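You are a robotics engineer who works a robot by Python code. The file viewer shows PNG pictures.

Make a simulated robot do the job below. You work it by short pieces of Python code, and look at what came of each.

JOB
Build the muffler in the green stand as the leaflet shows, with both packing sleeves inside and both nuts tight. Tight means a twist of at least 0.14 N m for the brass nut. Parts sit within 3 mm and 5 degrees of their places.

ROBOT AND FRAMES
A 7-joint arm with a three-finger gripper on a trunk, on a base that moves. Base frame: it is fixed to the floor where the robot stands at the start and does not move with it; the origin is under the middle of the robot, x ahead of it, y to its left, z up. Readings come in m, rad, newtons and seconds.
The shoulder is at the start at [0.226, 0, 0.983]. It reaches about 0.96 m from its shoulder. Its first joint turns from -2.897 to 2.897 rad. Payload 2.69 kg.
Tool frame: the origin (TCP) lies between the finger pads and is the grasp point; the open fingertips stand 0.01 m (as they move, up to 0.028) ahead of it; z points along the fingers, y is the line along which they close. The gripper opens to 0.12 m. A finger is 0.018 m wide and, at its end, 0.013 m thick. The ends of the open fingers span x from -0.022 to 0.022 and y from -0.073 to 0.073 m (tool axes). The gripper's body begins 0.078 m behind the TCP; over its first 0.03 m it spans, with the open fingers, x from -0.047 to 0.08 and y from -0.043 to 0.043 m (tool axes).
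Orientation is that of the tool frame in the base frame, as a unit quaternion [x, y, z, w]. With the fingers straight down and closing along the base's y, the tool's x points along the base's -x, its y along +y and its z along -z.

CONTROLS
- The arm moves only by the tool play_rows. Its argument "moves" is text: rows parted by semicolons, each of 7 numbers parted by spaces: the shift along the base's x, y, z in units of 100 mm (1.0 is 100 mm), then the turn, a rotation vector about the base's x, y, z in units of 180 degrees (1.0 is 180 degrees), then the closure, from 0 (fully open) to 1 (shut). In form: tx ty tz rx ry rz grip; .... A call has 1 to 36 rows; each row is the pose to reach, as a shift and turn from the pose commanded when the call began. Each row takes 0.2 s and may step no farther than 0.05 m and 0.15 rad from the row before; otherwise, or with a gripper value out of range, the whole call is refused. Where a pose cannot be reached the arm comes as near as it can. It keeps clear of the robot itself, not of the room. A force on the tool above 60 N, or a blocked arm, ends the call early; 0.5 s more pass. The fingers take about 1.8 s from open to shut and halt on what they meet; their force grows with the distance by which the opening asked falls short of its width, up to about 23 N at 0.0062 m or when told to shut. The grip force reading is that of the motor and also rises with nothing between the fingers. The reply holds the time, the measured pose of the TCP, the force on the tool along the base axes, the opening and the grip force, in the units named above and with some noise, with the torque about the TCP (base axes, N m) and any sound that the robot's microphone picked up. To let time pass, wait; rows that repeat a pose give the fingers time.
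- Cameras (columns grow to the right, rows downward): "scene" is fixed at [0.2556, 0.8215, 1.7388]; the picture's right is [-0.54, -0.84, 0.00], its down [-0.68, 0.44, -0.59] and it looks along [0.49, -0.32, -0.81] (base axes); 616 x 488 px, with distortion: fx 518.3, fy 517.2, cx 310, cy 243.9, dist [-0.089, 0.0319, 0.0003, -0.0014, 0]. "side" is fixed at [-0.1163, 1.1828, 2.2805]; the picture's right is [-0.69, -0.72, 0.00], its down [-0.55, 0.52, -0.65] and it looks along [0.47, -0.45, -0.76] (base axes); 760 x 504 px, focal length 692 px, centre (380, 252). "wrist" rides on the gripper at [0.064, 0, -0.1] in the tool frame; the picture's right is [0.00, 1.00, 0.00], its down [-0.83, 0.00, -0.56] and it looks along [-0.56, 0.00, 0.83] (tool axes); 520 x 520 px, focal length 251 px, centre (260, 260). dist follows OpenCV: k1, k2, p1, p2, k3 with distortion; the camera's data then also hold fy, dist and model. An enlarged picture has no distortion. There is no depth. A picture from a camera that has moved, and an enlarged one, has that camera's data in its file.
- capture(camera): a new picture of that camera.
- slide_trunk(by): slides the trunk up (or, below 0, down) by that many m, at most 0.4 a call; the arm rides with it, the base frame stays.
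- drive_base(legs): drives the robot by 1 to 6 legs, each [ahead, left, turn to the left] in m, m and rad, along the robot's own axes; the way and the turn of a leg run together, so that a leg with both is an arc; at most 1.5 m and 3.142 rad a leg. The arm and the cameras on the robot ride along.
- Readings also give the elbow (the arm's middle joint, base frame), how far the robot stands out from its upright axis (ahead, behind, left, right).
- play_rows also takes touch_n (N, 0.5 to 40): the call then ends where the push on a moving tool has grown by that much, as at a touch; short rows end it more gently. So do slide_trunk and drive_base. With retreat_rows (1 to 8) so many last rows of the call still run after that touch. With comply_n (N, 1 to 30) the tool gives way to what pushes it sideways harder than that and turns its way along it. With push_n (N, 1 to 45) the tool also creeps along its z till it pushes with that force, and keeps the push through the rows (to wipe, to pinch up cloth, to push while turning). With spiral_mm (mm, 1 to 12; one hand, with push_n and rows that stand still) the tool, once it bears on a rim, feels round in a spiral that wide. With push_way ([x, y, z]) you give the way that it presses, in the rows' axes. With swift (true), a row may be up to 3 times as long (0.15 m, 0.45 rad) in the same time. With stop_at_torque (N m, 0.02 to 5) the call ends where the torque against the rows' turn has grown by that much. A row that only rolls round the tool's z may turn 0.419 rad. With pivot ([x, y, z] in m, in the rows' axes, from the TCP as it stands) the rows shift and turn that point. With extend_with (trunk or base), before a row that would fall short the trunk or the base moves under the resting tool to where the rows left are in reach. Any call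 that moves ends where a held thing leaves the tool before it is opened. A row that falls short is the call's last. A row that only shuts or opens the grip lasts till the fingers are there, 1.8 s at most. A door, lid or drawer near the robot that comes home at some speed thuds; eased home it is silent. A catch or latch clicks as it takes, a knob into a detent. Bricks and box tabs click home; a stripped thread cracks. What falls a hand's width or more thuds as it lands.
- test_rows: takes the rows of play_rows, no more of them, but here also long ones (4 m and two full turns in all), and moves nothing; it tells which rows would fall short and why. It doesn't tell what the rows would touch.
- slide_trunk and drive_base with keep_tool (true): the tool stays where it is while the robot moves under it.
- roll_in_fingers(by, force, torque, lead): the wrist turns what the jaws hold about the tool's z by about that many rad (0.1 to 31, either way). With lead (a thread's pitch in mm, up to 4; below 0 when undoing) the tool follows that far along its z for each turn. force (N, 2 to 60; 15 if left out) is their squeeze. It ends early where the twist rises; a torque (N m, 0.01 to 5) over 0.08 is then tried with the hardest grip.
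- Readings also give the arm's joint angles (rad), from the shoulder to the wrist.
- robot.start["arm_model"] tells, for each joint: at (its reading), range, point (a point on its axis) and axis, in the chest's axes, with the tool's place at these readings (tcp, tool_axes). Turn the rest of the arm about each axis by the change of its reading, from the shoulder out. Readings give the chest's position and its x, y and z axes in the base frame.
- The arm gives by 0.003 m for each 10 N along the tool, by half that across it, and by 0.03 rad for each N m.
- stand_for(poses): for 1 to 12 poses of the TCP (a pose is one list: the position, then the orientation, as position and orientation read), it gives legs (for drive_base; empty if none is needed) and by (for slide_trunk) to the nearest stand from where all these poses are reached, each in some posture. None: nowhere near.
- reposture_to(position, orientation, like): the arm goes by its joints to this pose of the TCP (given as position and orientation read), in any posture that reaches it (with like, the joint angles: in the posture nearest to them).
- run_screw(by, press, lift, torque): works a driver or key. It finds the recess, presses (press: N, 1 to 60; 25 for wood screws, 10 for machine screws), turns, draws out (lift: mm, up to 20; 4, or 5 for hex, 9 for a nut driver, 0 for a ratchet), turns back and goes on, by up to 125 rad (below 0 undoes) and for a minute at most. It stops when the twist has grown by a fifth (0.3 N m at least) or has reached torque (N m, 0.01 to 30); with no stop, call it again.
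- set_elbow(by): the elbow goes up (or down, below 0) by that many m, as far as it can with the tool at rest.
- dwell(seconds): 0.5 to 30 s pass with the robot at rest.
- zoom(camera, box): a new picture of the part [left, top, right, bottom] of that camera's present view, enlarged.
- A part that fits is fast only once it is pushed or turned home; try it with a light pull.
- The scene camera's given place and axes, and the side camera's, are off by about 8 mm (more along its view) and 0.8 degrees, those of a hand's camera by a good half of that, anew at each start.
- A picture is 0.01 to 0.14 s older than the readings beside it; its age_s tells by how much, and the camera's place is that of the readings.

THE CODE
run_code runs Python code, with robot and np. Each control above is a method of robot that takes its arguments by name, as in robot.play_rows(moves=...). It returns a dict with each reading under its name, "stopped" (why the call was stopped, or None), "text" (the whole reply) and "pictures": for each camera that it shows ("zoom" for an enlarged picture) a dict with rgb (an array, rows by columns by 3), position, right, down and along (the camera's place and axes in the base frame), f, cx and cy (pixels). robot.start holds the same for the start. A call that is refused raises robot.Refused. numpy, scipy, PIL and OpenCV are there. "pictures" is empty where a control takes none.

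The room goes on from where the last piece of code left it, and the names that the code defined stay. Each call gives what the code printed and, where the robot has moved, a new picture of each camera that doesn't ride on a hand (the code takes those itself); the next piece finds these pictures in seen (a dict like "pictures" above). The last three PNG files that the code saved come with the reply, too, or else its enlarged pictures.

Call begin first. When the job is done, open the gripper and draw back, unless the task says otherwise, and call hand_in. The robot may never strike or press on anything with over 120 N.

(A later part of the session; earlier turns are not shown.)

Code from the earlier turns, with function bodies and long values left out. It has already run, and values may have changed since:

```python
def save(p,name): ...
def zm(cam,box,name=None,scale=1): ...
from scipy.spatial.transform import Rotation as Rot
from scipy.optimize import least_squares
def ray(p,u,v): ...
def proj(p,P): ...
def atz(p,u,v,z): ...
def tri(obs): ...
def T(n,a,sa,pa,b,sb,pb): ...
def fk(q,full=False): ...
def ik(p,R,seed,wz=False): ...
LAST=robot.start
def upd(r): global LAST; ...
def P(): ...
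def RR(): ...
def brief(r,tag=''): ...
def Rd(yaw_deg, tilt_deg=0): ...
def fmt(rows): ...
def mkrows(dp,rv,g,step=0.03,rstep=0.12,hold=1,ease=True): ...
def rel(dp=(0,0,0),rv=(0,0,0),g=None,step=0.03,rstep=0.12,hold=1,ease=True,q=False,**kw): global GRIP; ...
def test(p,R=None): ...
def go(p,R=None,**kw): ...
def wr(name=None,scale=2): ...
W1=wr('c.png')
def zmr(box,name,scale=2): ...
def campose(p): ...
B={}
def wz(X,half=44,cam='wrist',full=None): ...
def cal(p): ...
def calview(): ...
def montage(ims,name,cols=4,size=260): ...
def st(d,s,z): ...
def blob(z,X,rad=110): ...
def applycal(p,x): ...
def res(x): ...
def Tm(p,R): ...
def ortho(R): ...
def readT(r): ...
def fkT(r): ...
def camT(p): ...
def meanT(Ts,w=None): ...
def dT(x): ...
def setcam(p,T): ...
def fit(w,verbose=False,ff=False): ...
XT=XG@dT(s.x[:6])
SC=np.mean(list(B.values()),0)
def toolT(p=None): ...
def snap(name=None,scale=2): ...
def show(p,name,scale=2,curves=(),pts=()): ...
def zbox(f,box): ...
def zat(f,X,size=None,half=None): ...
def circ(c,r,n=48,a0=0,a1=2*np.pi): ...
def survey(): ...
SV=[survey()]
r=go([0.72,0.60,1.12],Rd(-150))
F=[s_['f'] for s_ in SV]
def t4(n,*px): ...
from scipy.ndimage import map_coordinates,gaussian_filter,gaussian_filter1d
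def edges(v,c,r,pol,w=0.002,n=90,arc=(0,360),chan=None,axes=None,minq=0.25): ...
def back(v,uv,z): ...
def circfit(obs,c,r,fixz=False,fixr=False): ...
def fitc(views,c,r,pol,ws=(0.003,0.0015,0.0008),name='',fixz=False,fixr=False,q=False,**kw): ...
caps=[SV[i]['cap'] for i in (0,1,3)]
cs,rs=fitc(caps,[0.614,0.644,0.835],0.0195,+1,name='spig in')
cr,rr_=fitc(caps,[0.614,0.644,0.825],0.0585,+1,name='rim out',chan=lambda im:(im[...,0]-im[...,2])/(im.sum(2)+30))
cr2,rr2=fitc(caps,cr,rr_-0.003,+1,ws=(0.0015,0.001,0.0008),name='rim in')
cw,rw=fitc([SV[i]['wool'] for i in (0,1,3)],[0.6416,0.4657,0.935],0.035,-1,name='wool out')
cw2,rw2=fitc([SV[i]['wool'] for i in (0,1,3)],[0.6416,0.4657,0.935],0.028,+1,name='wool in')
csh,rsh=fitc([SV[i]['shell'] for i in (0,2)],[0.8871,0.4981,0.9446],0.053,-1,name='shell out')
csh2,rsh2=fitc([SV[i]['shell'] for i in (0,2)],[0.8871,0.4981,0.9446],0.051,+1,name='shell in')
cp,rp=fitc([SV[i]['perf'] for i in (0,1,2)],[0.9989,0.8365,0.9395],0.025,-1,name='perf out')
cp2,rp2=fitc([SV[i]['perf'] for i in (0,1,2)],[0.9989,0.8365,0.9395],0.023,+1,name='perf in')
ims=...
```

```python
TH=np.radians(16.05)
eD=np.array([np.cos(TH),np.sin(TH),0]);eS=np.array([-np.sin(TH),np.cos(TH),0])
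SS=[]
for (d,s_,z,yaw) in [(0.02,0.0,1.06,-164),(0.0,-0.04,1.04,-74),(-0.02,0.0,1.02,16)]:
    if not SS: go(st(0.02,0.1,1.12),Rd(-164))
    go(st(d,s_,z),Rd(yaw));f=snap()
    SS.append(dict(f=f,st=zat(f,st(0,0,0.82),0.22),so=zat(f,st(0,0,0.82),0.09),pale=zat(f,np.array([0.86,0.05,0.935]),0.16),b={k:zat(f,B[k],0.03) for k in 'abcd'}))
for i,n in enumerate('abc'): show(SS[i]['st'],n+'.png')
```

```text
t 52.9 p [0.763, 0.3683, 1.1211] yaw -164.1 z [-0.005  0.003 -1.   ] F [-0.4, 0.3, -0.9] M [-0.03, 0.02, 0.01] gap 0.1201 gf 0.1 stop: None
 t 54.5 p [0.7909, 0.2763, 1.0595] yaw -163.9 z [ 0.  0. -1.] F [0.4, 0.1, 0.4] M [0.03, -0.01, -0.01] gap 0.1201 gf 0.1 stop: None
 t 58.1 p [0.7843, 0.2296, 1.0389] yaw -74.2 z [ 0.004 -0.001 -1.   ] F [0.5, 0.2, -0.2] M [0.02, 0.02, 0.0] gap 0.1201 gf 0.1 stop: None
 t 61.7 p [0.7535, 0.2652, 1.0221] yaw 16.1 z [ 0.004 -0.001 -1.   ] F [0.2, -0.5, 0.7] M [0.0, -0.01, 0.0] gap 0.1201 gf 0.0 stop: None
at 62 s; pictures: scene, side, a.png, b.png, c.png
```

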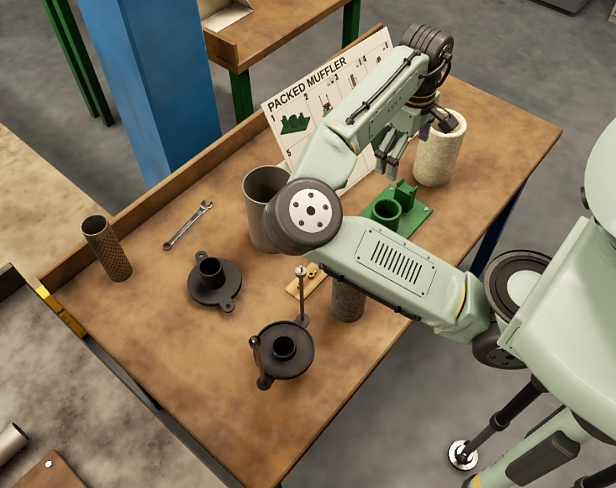

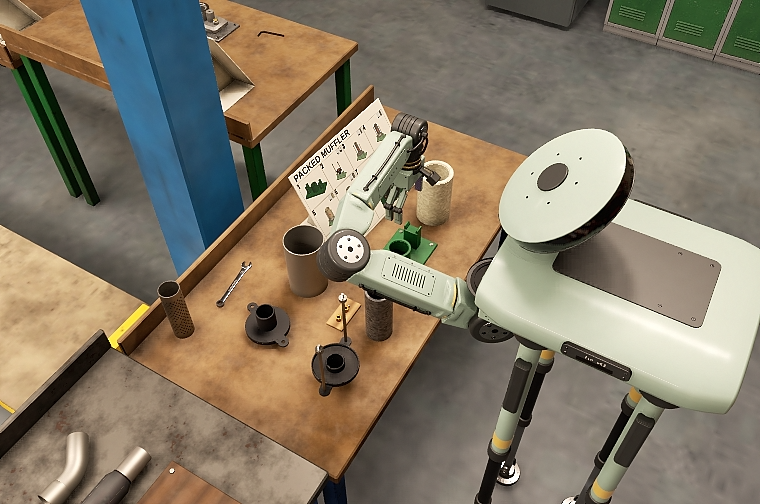

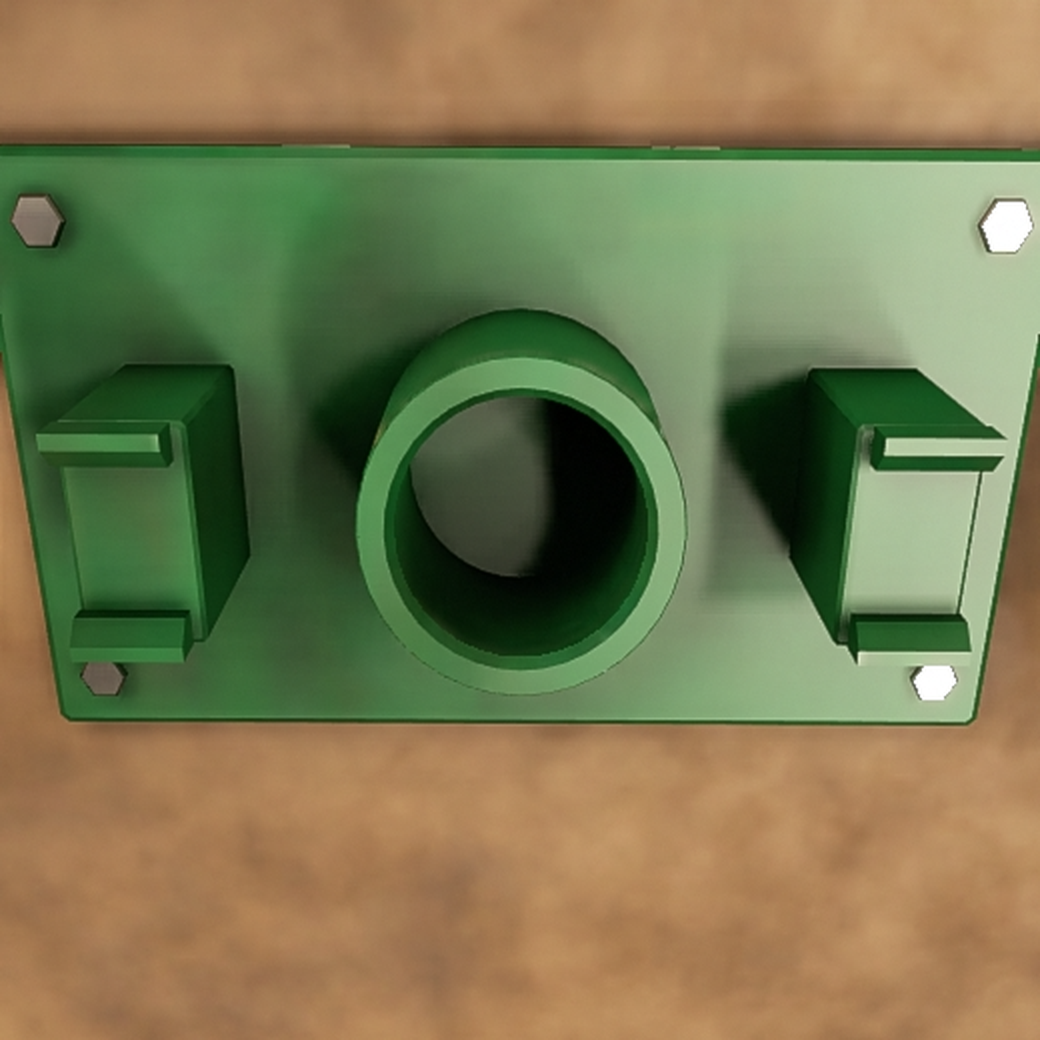

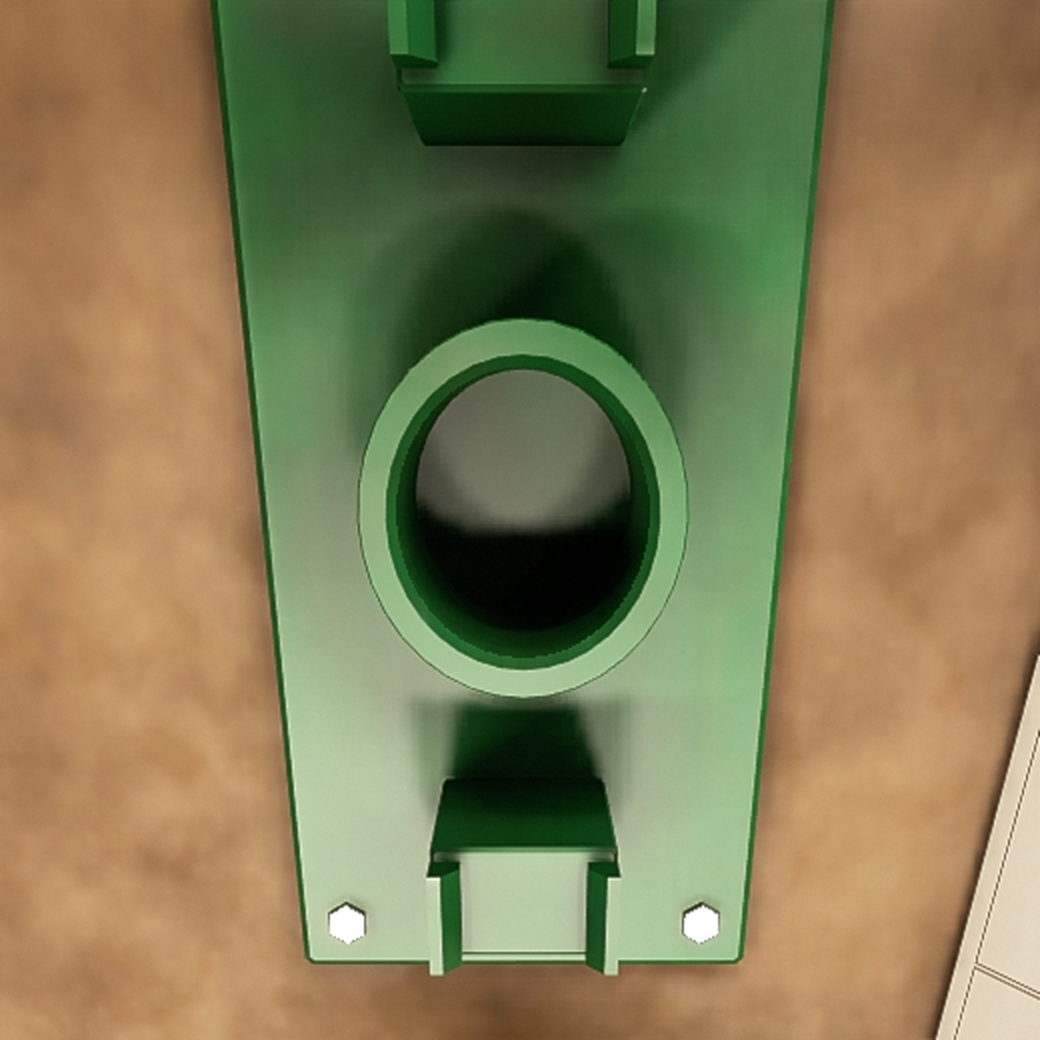

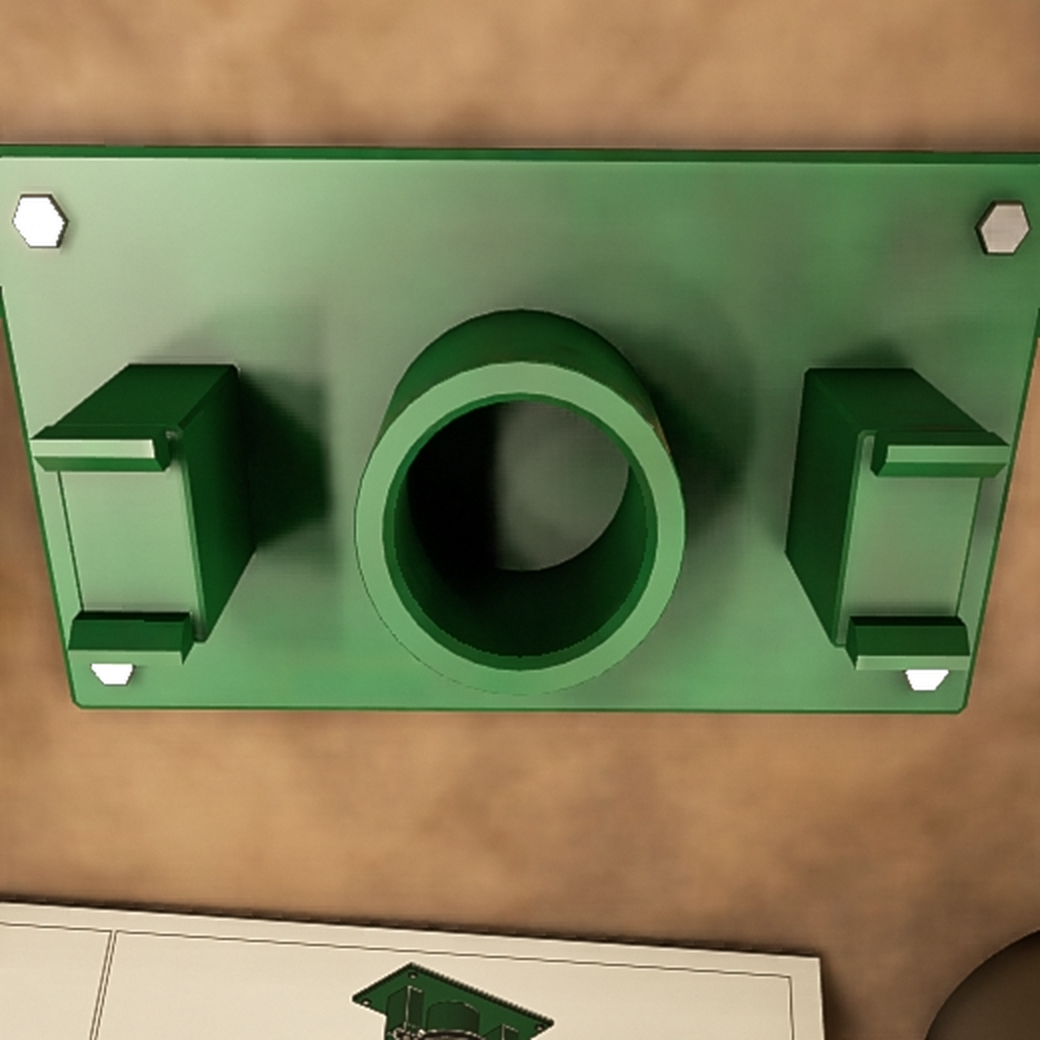

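```python
so,rso=fitc([s_['so'] for s_ in SS],[SC[0],SC[1],0.825],0.0285,+1,name='socket chamfer out')
def ds(X): return np.array([(X-SC)@eD,(X-SC)@eS,X[2]])
for n,px in dict(tipL=[(884,438),(443,878),(154,454)],tipR=[(860,652),(606,878),None],floorR=[(850,616),(587,862),None]).items():
    pass
def t3(n,px):
    X,e=tri([(s_['st'],p[0]/2,p[1]/2) for s_,p in zip(SS,px) if p is not None]);print(n,ds(X),e)
t3('tip far-inner (d+,s-)',[(885,448),(606,878),(182,650)])
t3('tip near-inner (d-,s-)',[(860,652),(442,878),(155,454)])
t3('floor near-inner',[(850,616),(459,862),(166,471)])
t3('floor far-inner',[(873,469),(587,862),(192,613)])
cpl,rpl=fitc([SS[i]['pale'] for i in (0,1,2)],[0.855,0.052,0.937],0.048,-1,name='pale out',ws=(0.005,0.003,0.0015))
montage([show(SS[i]['pale'],None,1,[circ(cpl,rpl)]) for i in range(3)],'a.png',3,520)
FG=[]
for g in (0.25,0.45,0.6,0.8,0.9,1.0):
    r=rel(g=g,hold=1,q=True);f=snap();FG.append((g,r['finger_gap'],f));print(g,r['finger_gap'],r['grip_force'])
montage([f['rgb'] for _,_,f in FG],'b.png',3,520)
```

```text
socket chamfer out c [0.7722 0.2692 0.8317] D 56.3 e 0.19 [([0.7704, 0.2681], 57.4, 0.02, 90), ([0.7726, 0.269], 57.3, 0.03, 90), ([0.7741, 0.2697], 57.6, 0.03, 90)]
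tip far-inner (d+,s-) [ 0.0198 -0.0696  0.8432] [0.0004, 0.0004, 0.0003]
tip near-inner (d-,s-) [-0.0187 -0.0693  0.8446] [0.0009, 0.0011, 0.0005]
floor near-inner [-0.0142 -0.0686  0.837 ] [0.0002, 0.0008, 0.0007]
floor far-inner [ 0.0149 -0.0686  0.8359] [0.0012, 0.0008, 0.0005]
pale out c [0.8549 0.0565 0.9395] D 93.0 e 1.04 [([0.8574, 0.0522], 98.0, 0.65, 37), ([0.8556, 0.0531], 93.2, 0.75, 76), ([0.8565, 0.0623], 82.3, 0.42, 36)]
0.25 0.0897 0.0
0.45 0.066 0.1
0.6 0.0478 0.0
0.8 0.0237 0.1
0.9 0.0118 0.0
1.0 0.0001 19.1
at 67 s; pictures: scene, side, a.png, b.png
```

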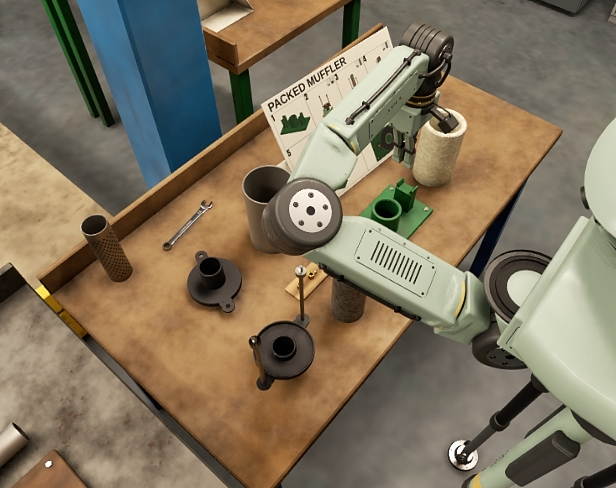

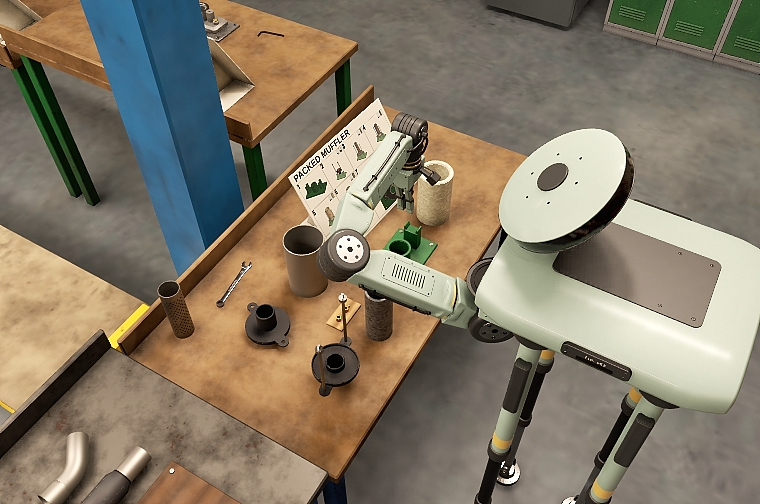

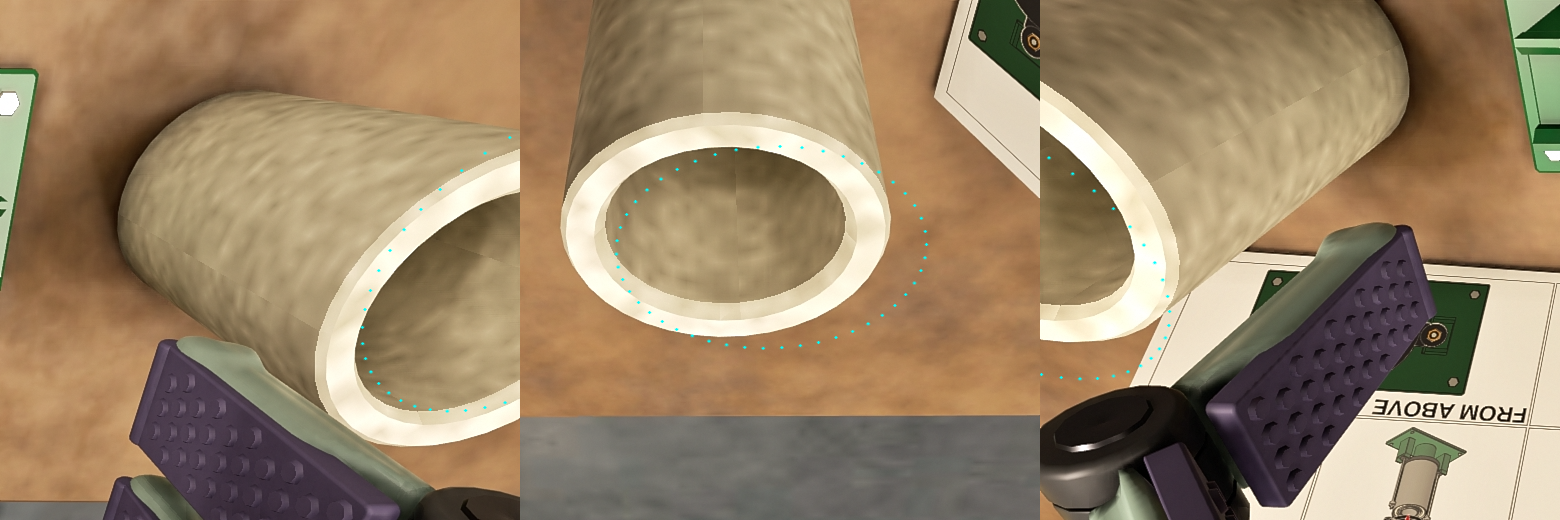

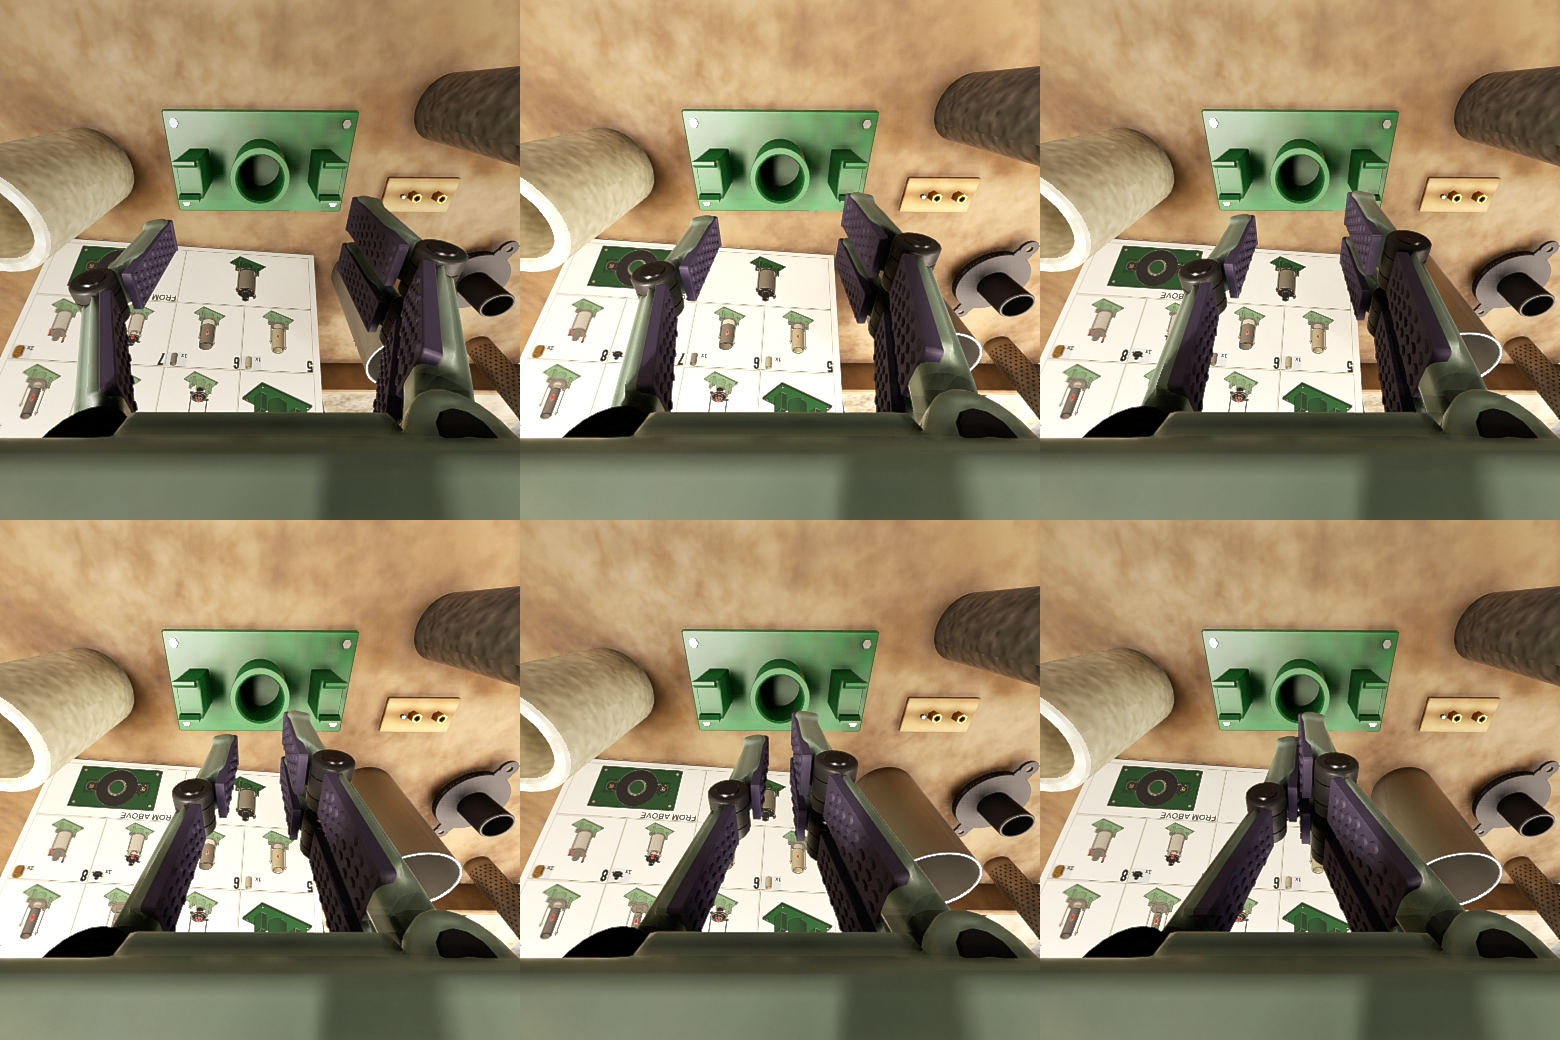

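```python
def tray(v,u,vv):
    d=XT[:3,:3]@np.array([(u-v['cx'])/v['f'],(vv-v['cy'])/v['f'],1]);return XT[:3,3],d
def tplane(v,u,vv,ax,val):
    o,d=tray(v,u,vv);return o+d*(val-o[ax])/d[ax]
print(XT)
for gap,a,b in [(120,(135,230),(393,206)),(89.7,(172,220),(353,197)),(66,(196,217),(327,194)),(47.8,(215,215),(307,193)),(23.7,(237,215),(285,192)),(11.8,(248,216),(273,193)),(0,(259,217),(260,194))]:
    print(gap,tplane(W1,*a,0,0.009)*1000,tplane(W1,*b,0,0.022)*1000)
print('knuckle open',tplane(W1,0,312,0,0.011)*1000,' at 66', tplane(W1,113,275,0,0.011)*1000,tplane(W1,420,245,0,0.024)*1000,'pad root',tplane(W1,88,330,0,-0.009)*1000)
f=FG[-1][2]
z=zbox(f,[215,180,305,270]);show(z,'a.png');ZC=z
r=rel(g=0.45,q=True);f=snap();z=zbox(f,[170,170,370,370]);show(z,'b.png');Z66=z
```

```text
[[ 0.004  -0.8305 -0.557   0.065 ]
 [ 1.      0.0045  0.0004  0.0009]
 [ 0.0022 -0.557   0.8305 -0.0982]
 [ 0.      0.      0.      1.    ]]
120 [  9.     -59.7827  10.98  ] [22.     61.4039 10.5889]
89.7 [  9.     -45.2241  22.5646] [22.     46.7165 22.1509]
66 [  9.     -33.4947  26.4818] [22.     34.8046 26.3605]
47.8 [  9.     -23.7126  29.2213] [22.     24.8641 27.7366]
23.7 [  9.     -11.7174  29.3561] [22.     13.7098 29.1232]
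11.8 [ 9.     -5.6566 28.0962] [22.      7.4437 27.4965]
0 [ 9.      0.3127 26.8554] [22.      0.8009 25.8965]
knuckle open [ 11.     -75.3133 -45.6689]  at 66 [ 11.     -50.9833 -27.5866] [ 24.      52.6957 -27.8982] pad root [ -9.     -63.0322 -35.1744]
at 69 s; pictures: scene, side, a.png, b.png
```

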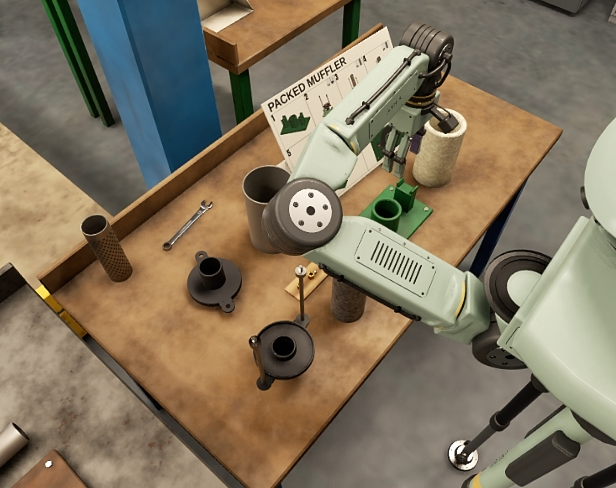

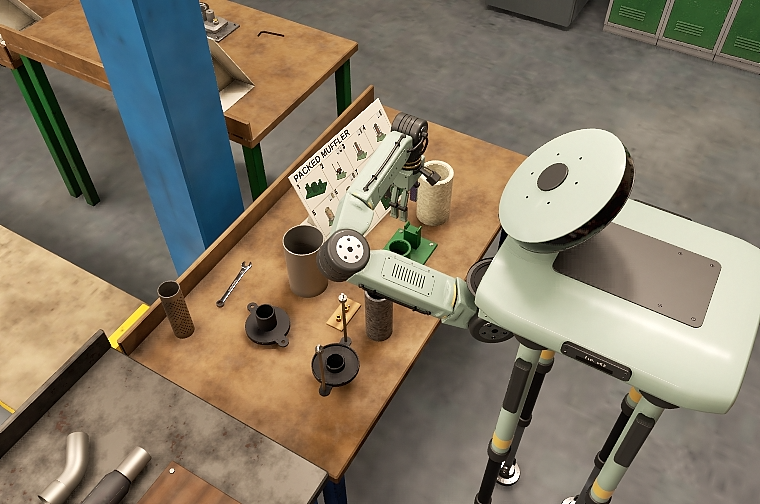

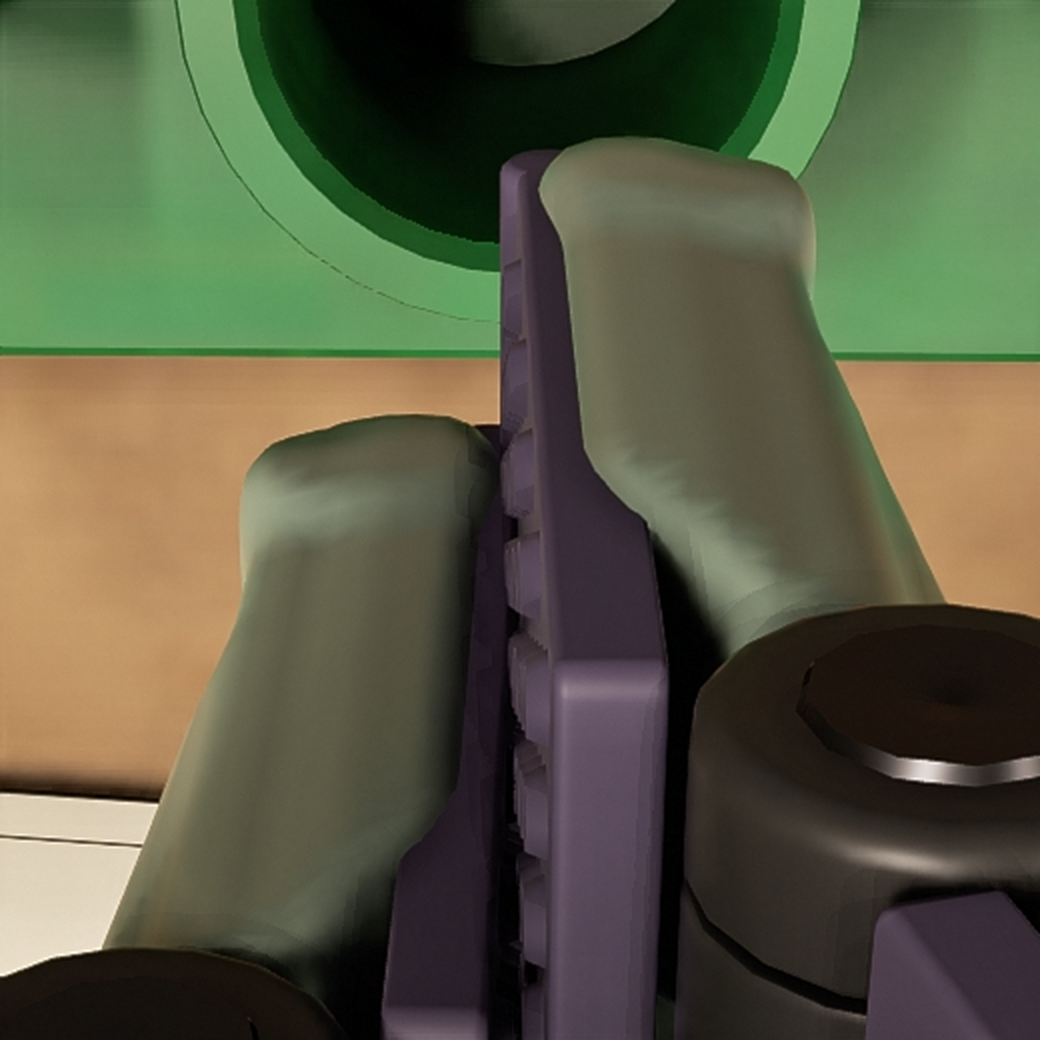

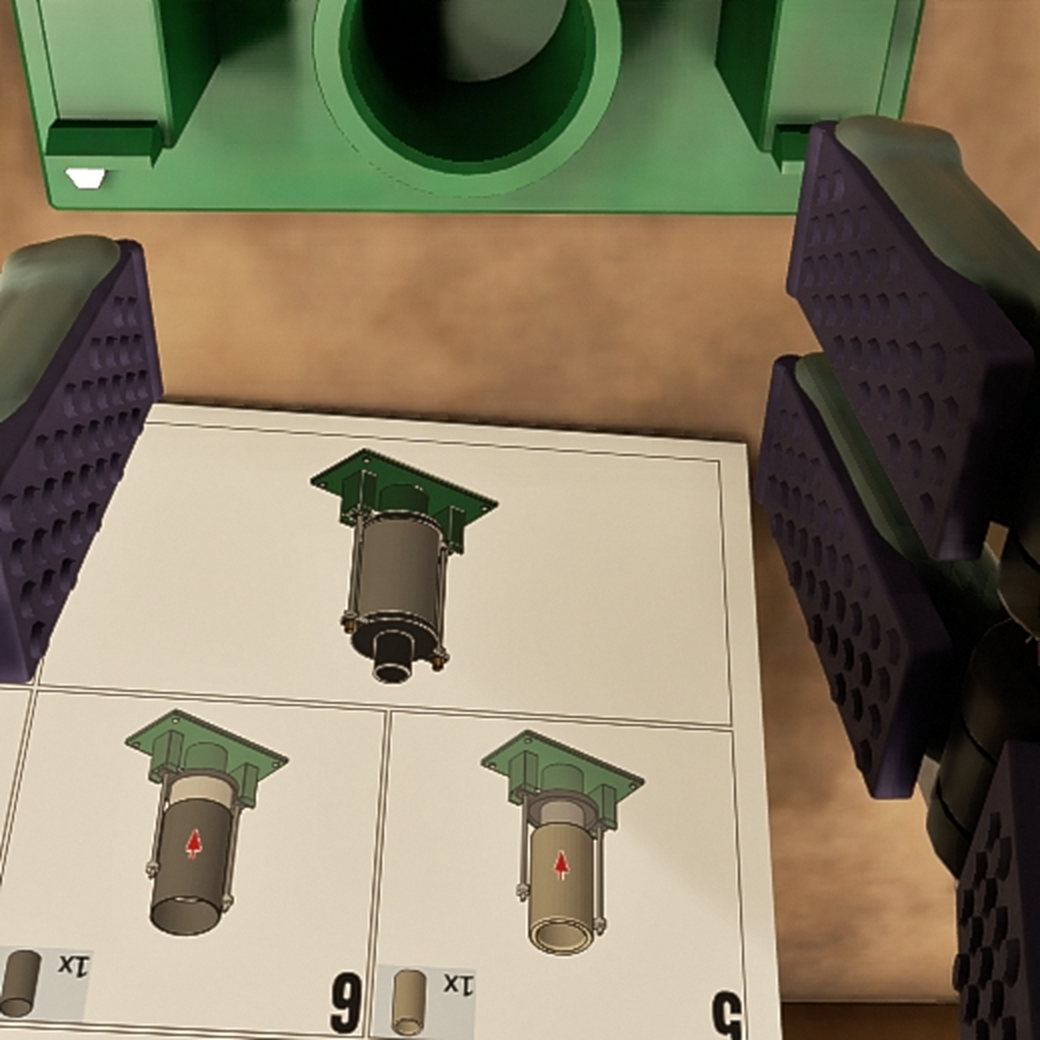

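```python
XT[1,3]-=0.0004
def fused():
    p=robot.capture(camera='wrist')['pictures']['wrist'];return toolT(p)
def go(p,R=None,**kw):
    T=fused();dp=np.array(p)-T[:3,3]; rv=np.zeros(3) if R is None else (R*Rot.from_matrix(T[:3,:3]).inv()).as_rotvec()
    return rel(dp,rv,**kw)
def gap2g(gap): return 1-gap/0.12
def pose():
    T=fused();R=T[:3,:3];print('fused',T[:3,3],'yaw %.2f'%np.degrees(np.arctan2(-R[1,0],-R[0,0])),'z',R[:,2],'elbow',LAST['elbow']);return T
CAP=np.array([0.6143,0.6437,0])
go(st(-0.02,0,1.10),Rd(16),g=0.5)
go(CAP+[0,0,1.10],Rd(28.2))
go(CAP+[0,0,1.06],Rd(28.2));pose()
f=snap();z1=zat(f,CAP+[0,0,0.83],0.2)
cs,rs=fitc([z1],[0.6143,0.6437,0.836],0.0205,+1,name='spig in')
RD=[]
for sg in (-1,1):
    X=CAP+sg*0.074*np.array([-np.sin(np.radians(28.2)),np.cos(np.radians(28.2)),0])
    RD.append(X)
show(f,'a.png',2,[circ(cs,rs)]+[circ(X+[0,0,0.995],0.011,24) for X in RD],[X+[0,0,1.0096] for X in RD]+[X+[0,0,0.818] for X in RD])
show(z1,'b.png',2,[circ(cs,rs),circ(cs-[0,0,0.018],0.024)]+[circ(X+[0,0,0.818],0.015,24) for X in RD],[X+[0,0,0.818] for X in RD])
```

```text
t 70.3 p [0.7527, 0.264, 1.0996] yaw 16.1 z [-0.003  0.004 -1.   ] F [-0.1, 0.2, 0.8] M [0.04, 0.0, 0.0] gap 0.0598 gf 0.0 stop: None
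 t 73.9 p [0.6134, 0.6419, 1.1002] yaw 27.9 z [ 0.    -0.002 -1.   ] F [-0.1, 0.1, 0.4] M [-0.03, -0.01, 0.02] gap 0.0598 gf 0.0 stop: None
 t 74.9 p [0.6136, 0.6438, 1.0594] yaw 28.4 z [-0.003 -0.003 -1.   ] F [-0.2, 0.7, 0.0] M [-0.01, 0.01, 0.0] gap 0.0598 gf 0.0 stop: None
fused [0.6148 0.6442 1.0589] yaw 28.35 z [-0.0036 -0.0015 -1.    ] elbow [0.2783, 0.6965, 1.1692]
spig in c [0.6142 0.643  0.836 ] D 40.8 e 0.03 [([0.6142, 0.643], 40.8, 0.03, 90)]
at 75 s; pictures: scene, side, a.png, b.png
```

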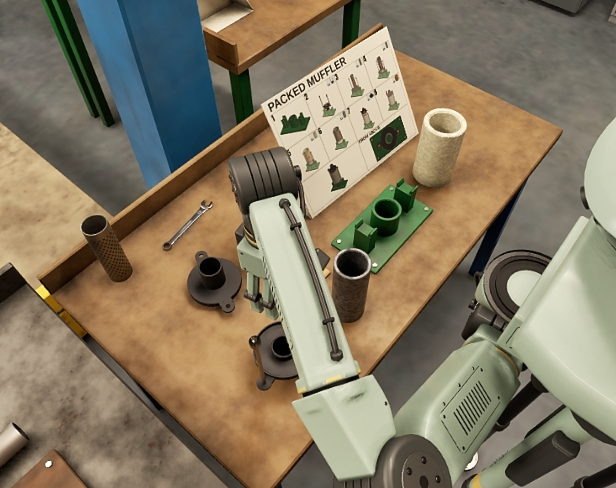

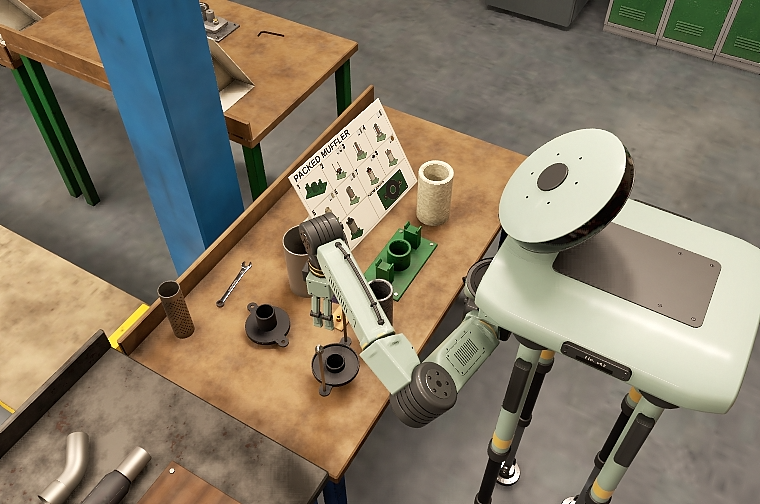

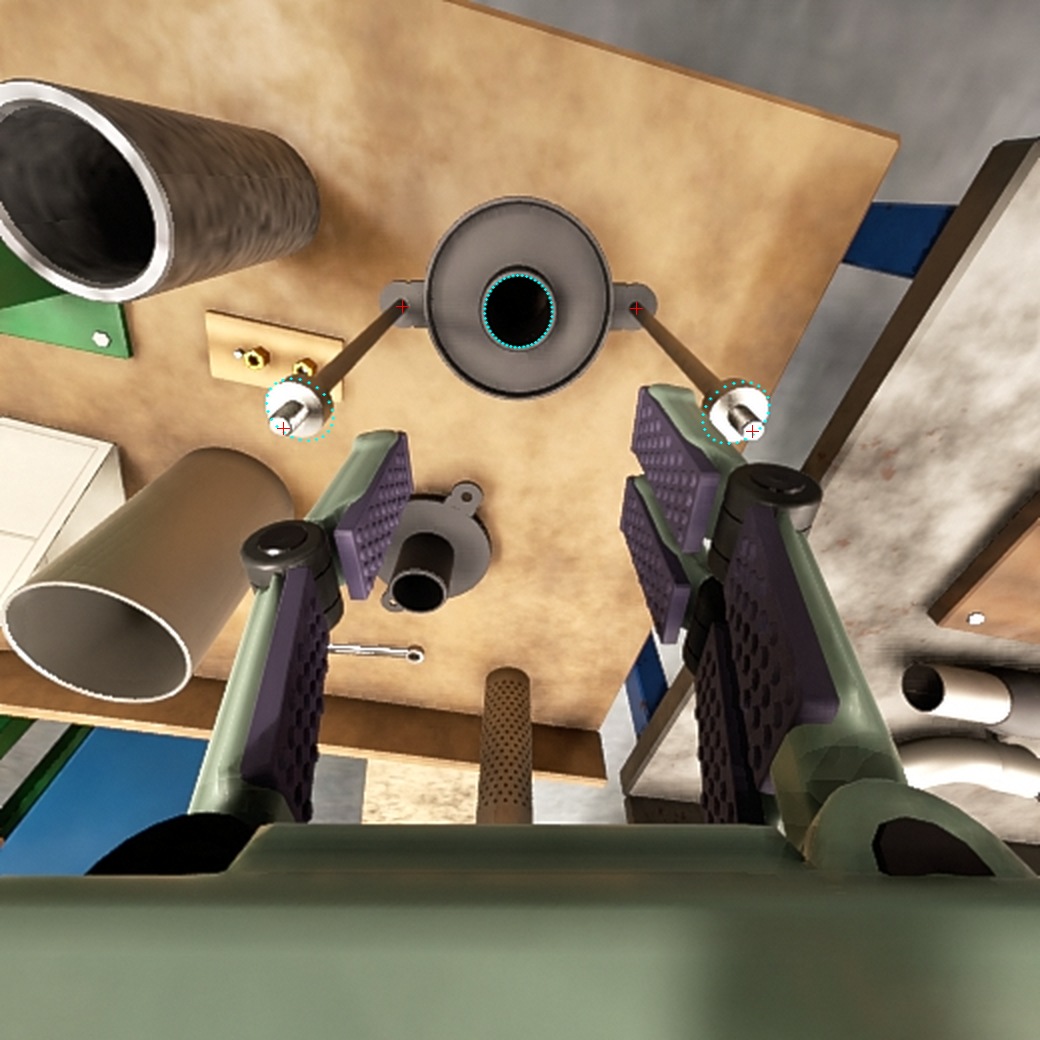

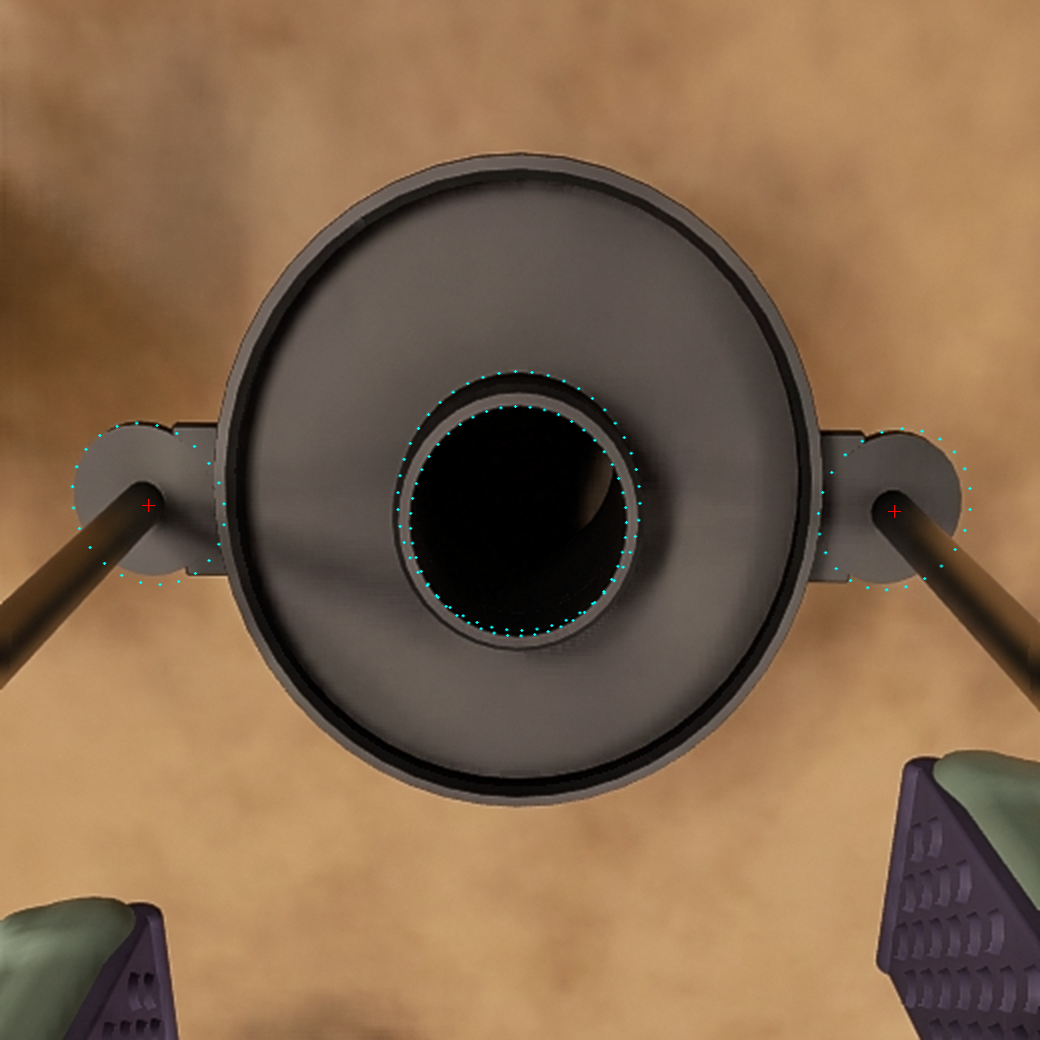

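```python
CAP=np.array([0.6142,0.6434,0])
r=go(CAP+[0,0,0.98],Rd(28.2),touch_n=4,step=0.01);pose()
f=snap('a.png',1.5)
if not r['stopped']:
    r=go(CAP+[0,0,0.92],Rd(28.2),touch_n=4,step=0.01);pose()
zm('side',[280,260,400,400],'b.png',1.5)
zm('scene',[210,230,360,400],'c.png',1.5)
```

```text
t 78.5 p [0.6143, 0.6433, 0.9815] yaw 28.2 z [ 0.001  0.004 -1.   ] F [-0.9, -0.5, -0.3] M [0.0, -0.01, 0.0] gap 0.0598 gf 0.0 stop: None
fused [0.6139 0.6438 0.9812] yaw 28.31 z [ 0.0012  0.005  -1.    ] elbow [0.27, 0.7099, 1.1327]
 t 81.7 p [0.6136, 0.6412, 0.9213] yaw 28.2 z [-0.001 -0.004 -1.   ] F [0.3, -0.7, -0.5] M [0.0, -0.01, -0.02] gap 0.0598 gf 0.0 stop: None
fused [0.6134 0.6415 0.9211] yaw 28.33 z [-0.001  -0.0032 -1.    ] elbow [0.263, 0.7149, 1.1017]
at 82 s; pictures: scene, side, a.png, b.png, c.png
```

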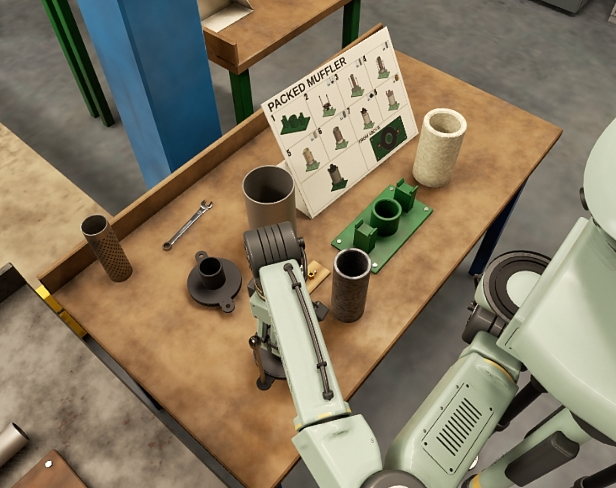

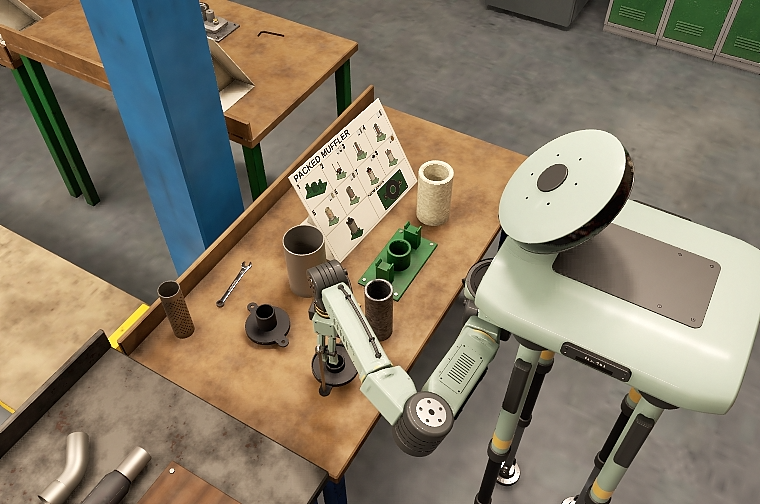

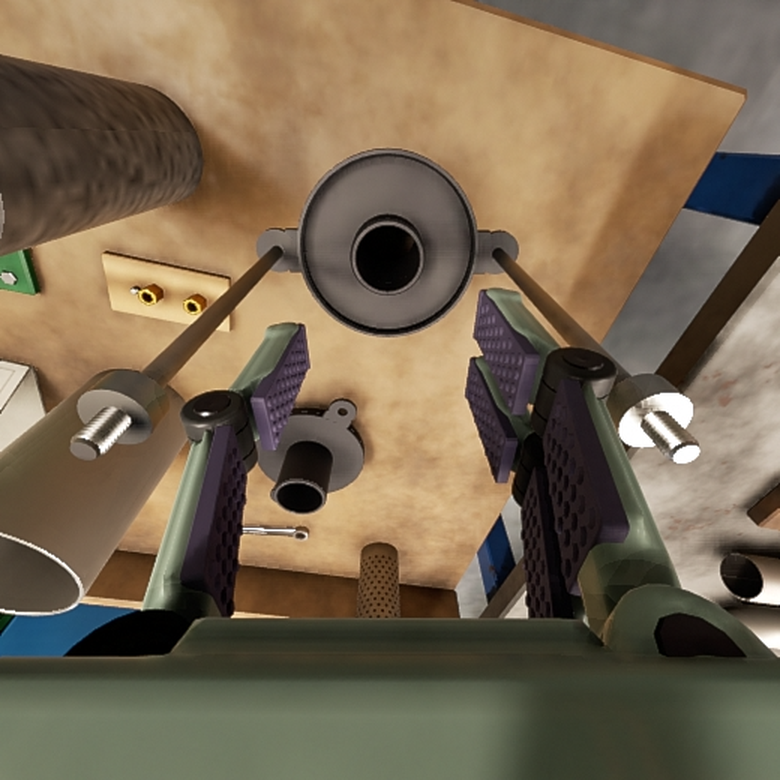

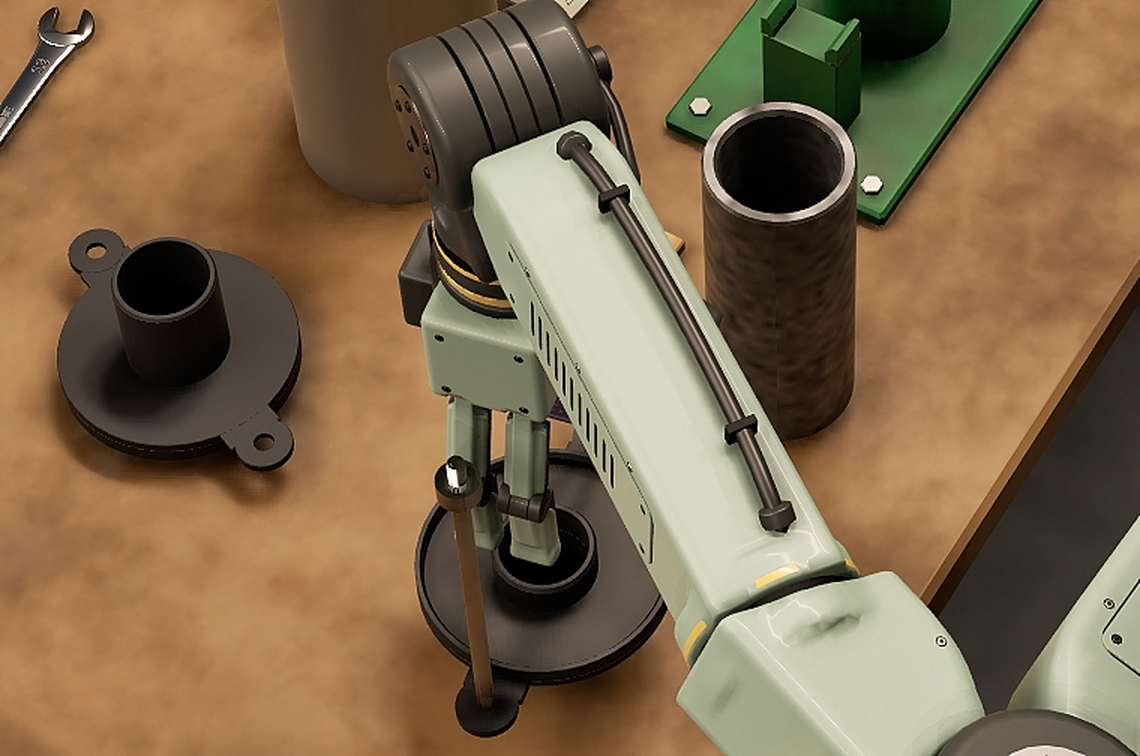

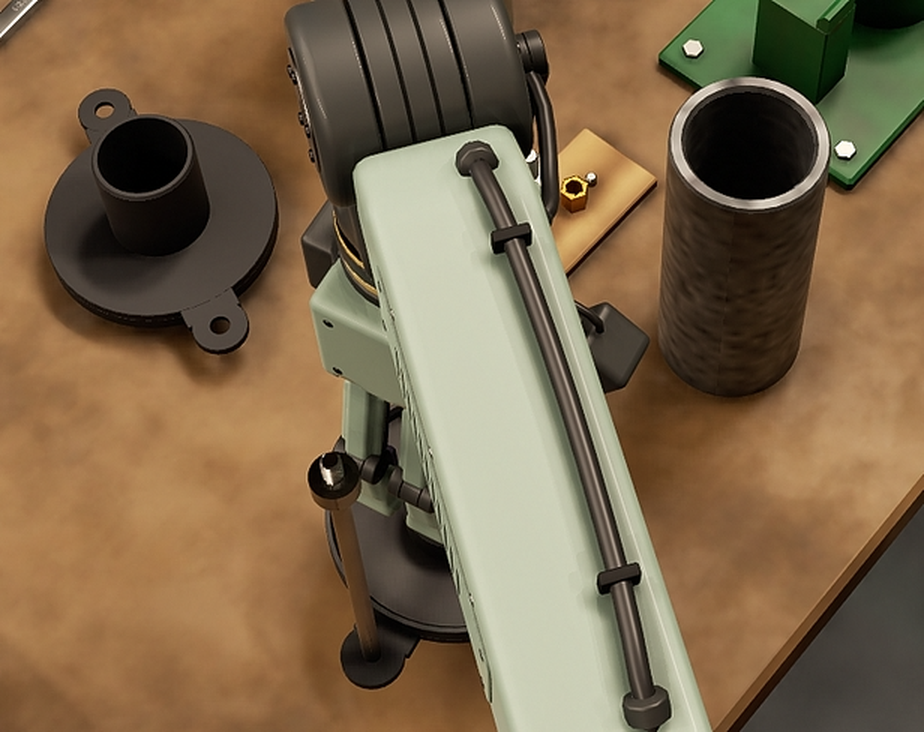

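```python
r=go(CAP+[0,0,0.872],None,touch_n=4,step=0.01);T=pose()
f=snap();z1=zat(f,CAP+[0,0,0.83],0.1)
cs,rs=fitc([z1],[0.6143,0.6437,0.836],0.0205,+1,name='spig in')
def intool(T,X): return (np.linalg.inv(T)@np.r_[X,1])[:3]*1000
print('in tool',intool(f['T'],cs))
show(f,'a.png',2,[circ(cs,rs)])
zm('side',[280,260,400,400],'b.png',1.5)
```

```text
t 84.2 p [0.6155, 0.6437, 0.8708] yaw 28.2 z [-0.001 -0.002 -1.   ] F [0.0, -0.6, -0.2] M [0.01, 0.0, 0.02] gap 0.0598 gf 0.1 stop: None
fused [0.6149 0.6443 0.8712] yaw 28.33 z [-0.0024 -0.0022 -1.    ] elbow [0.2621, 0.7213, 1.0726]
spig in c [0.6138 0.6425 0.836 ] D 41.5 e 0.03 [([0.6138, 0.6425], 41.5, 0.03, 90)]
in tool [ 1.6759 -1.0599 35.1845]
at 84 s; pictures: scene, side, a.png, b.png
```

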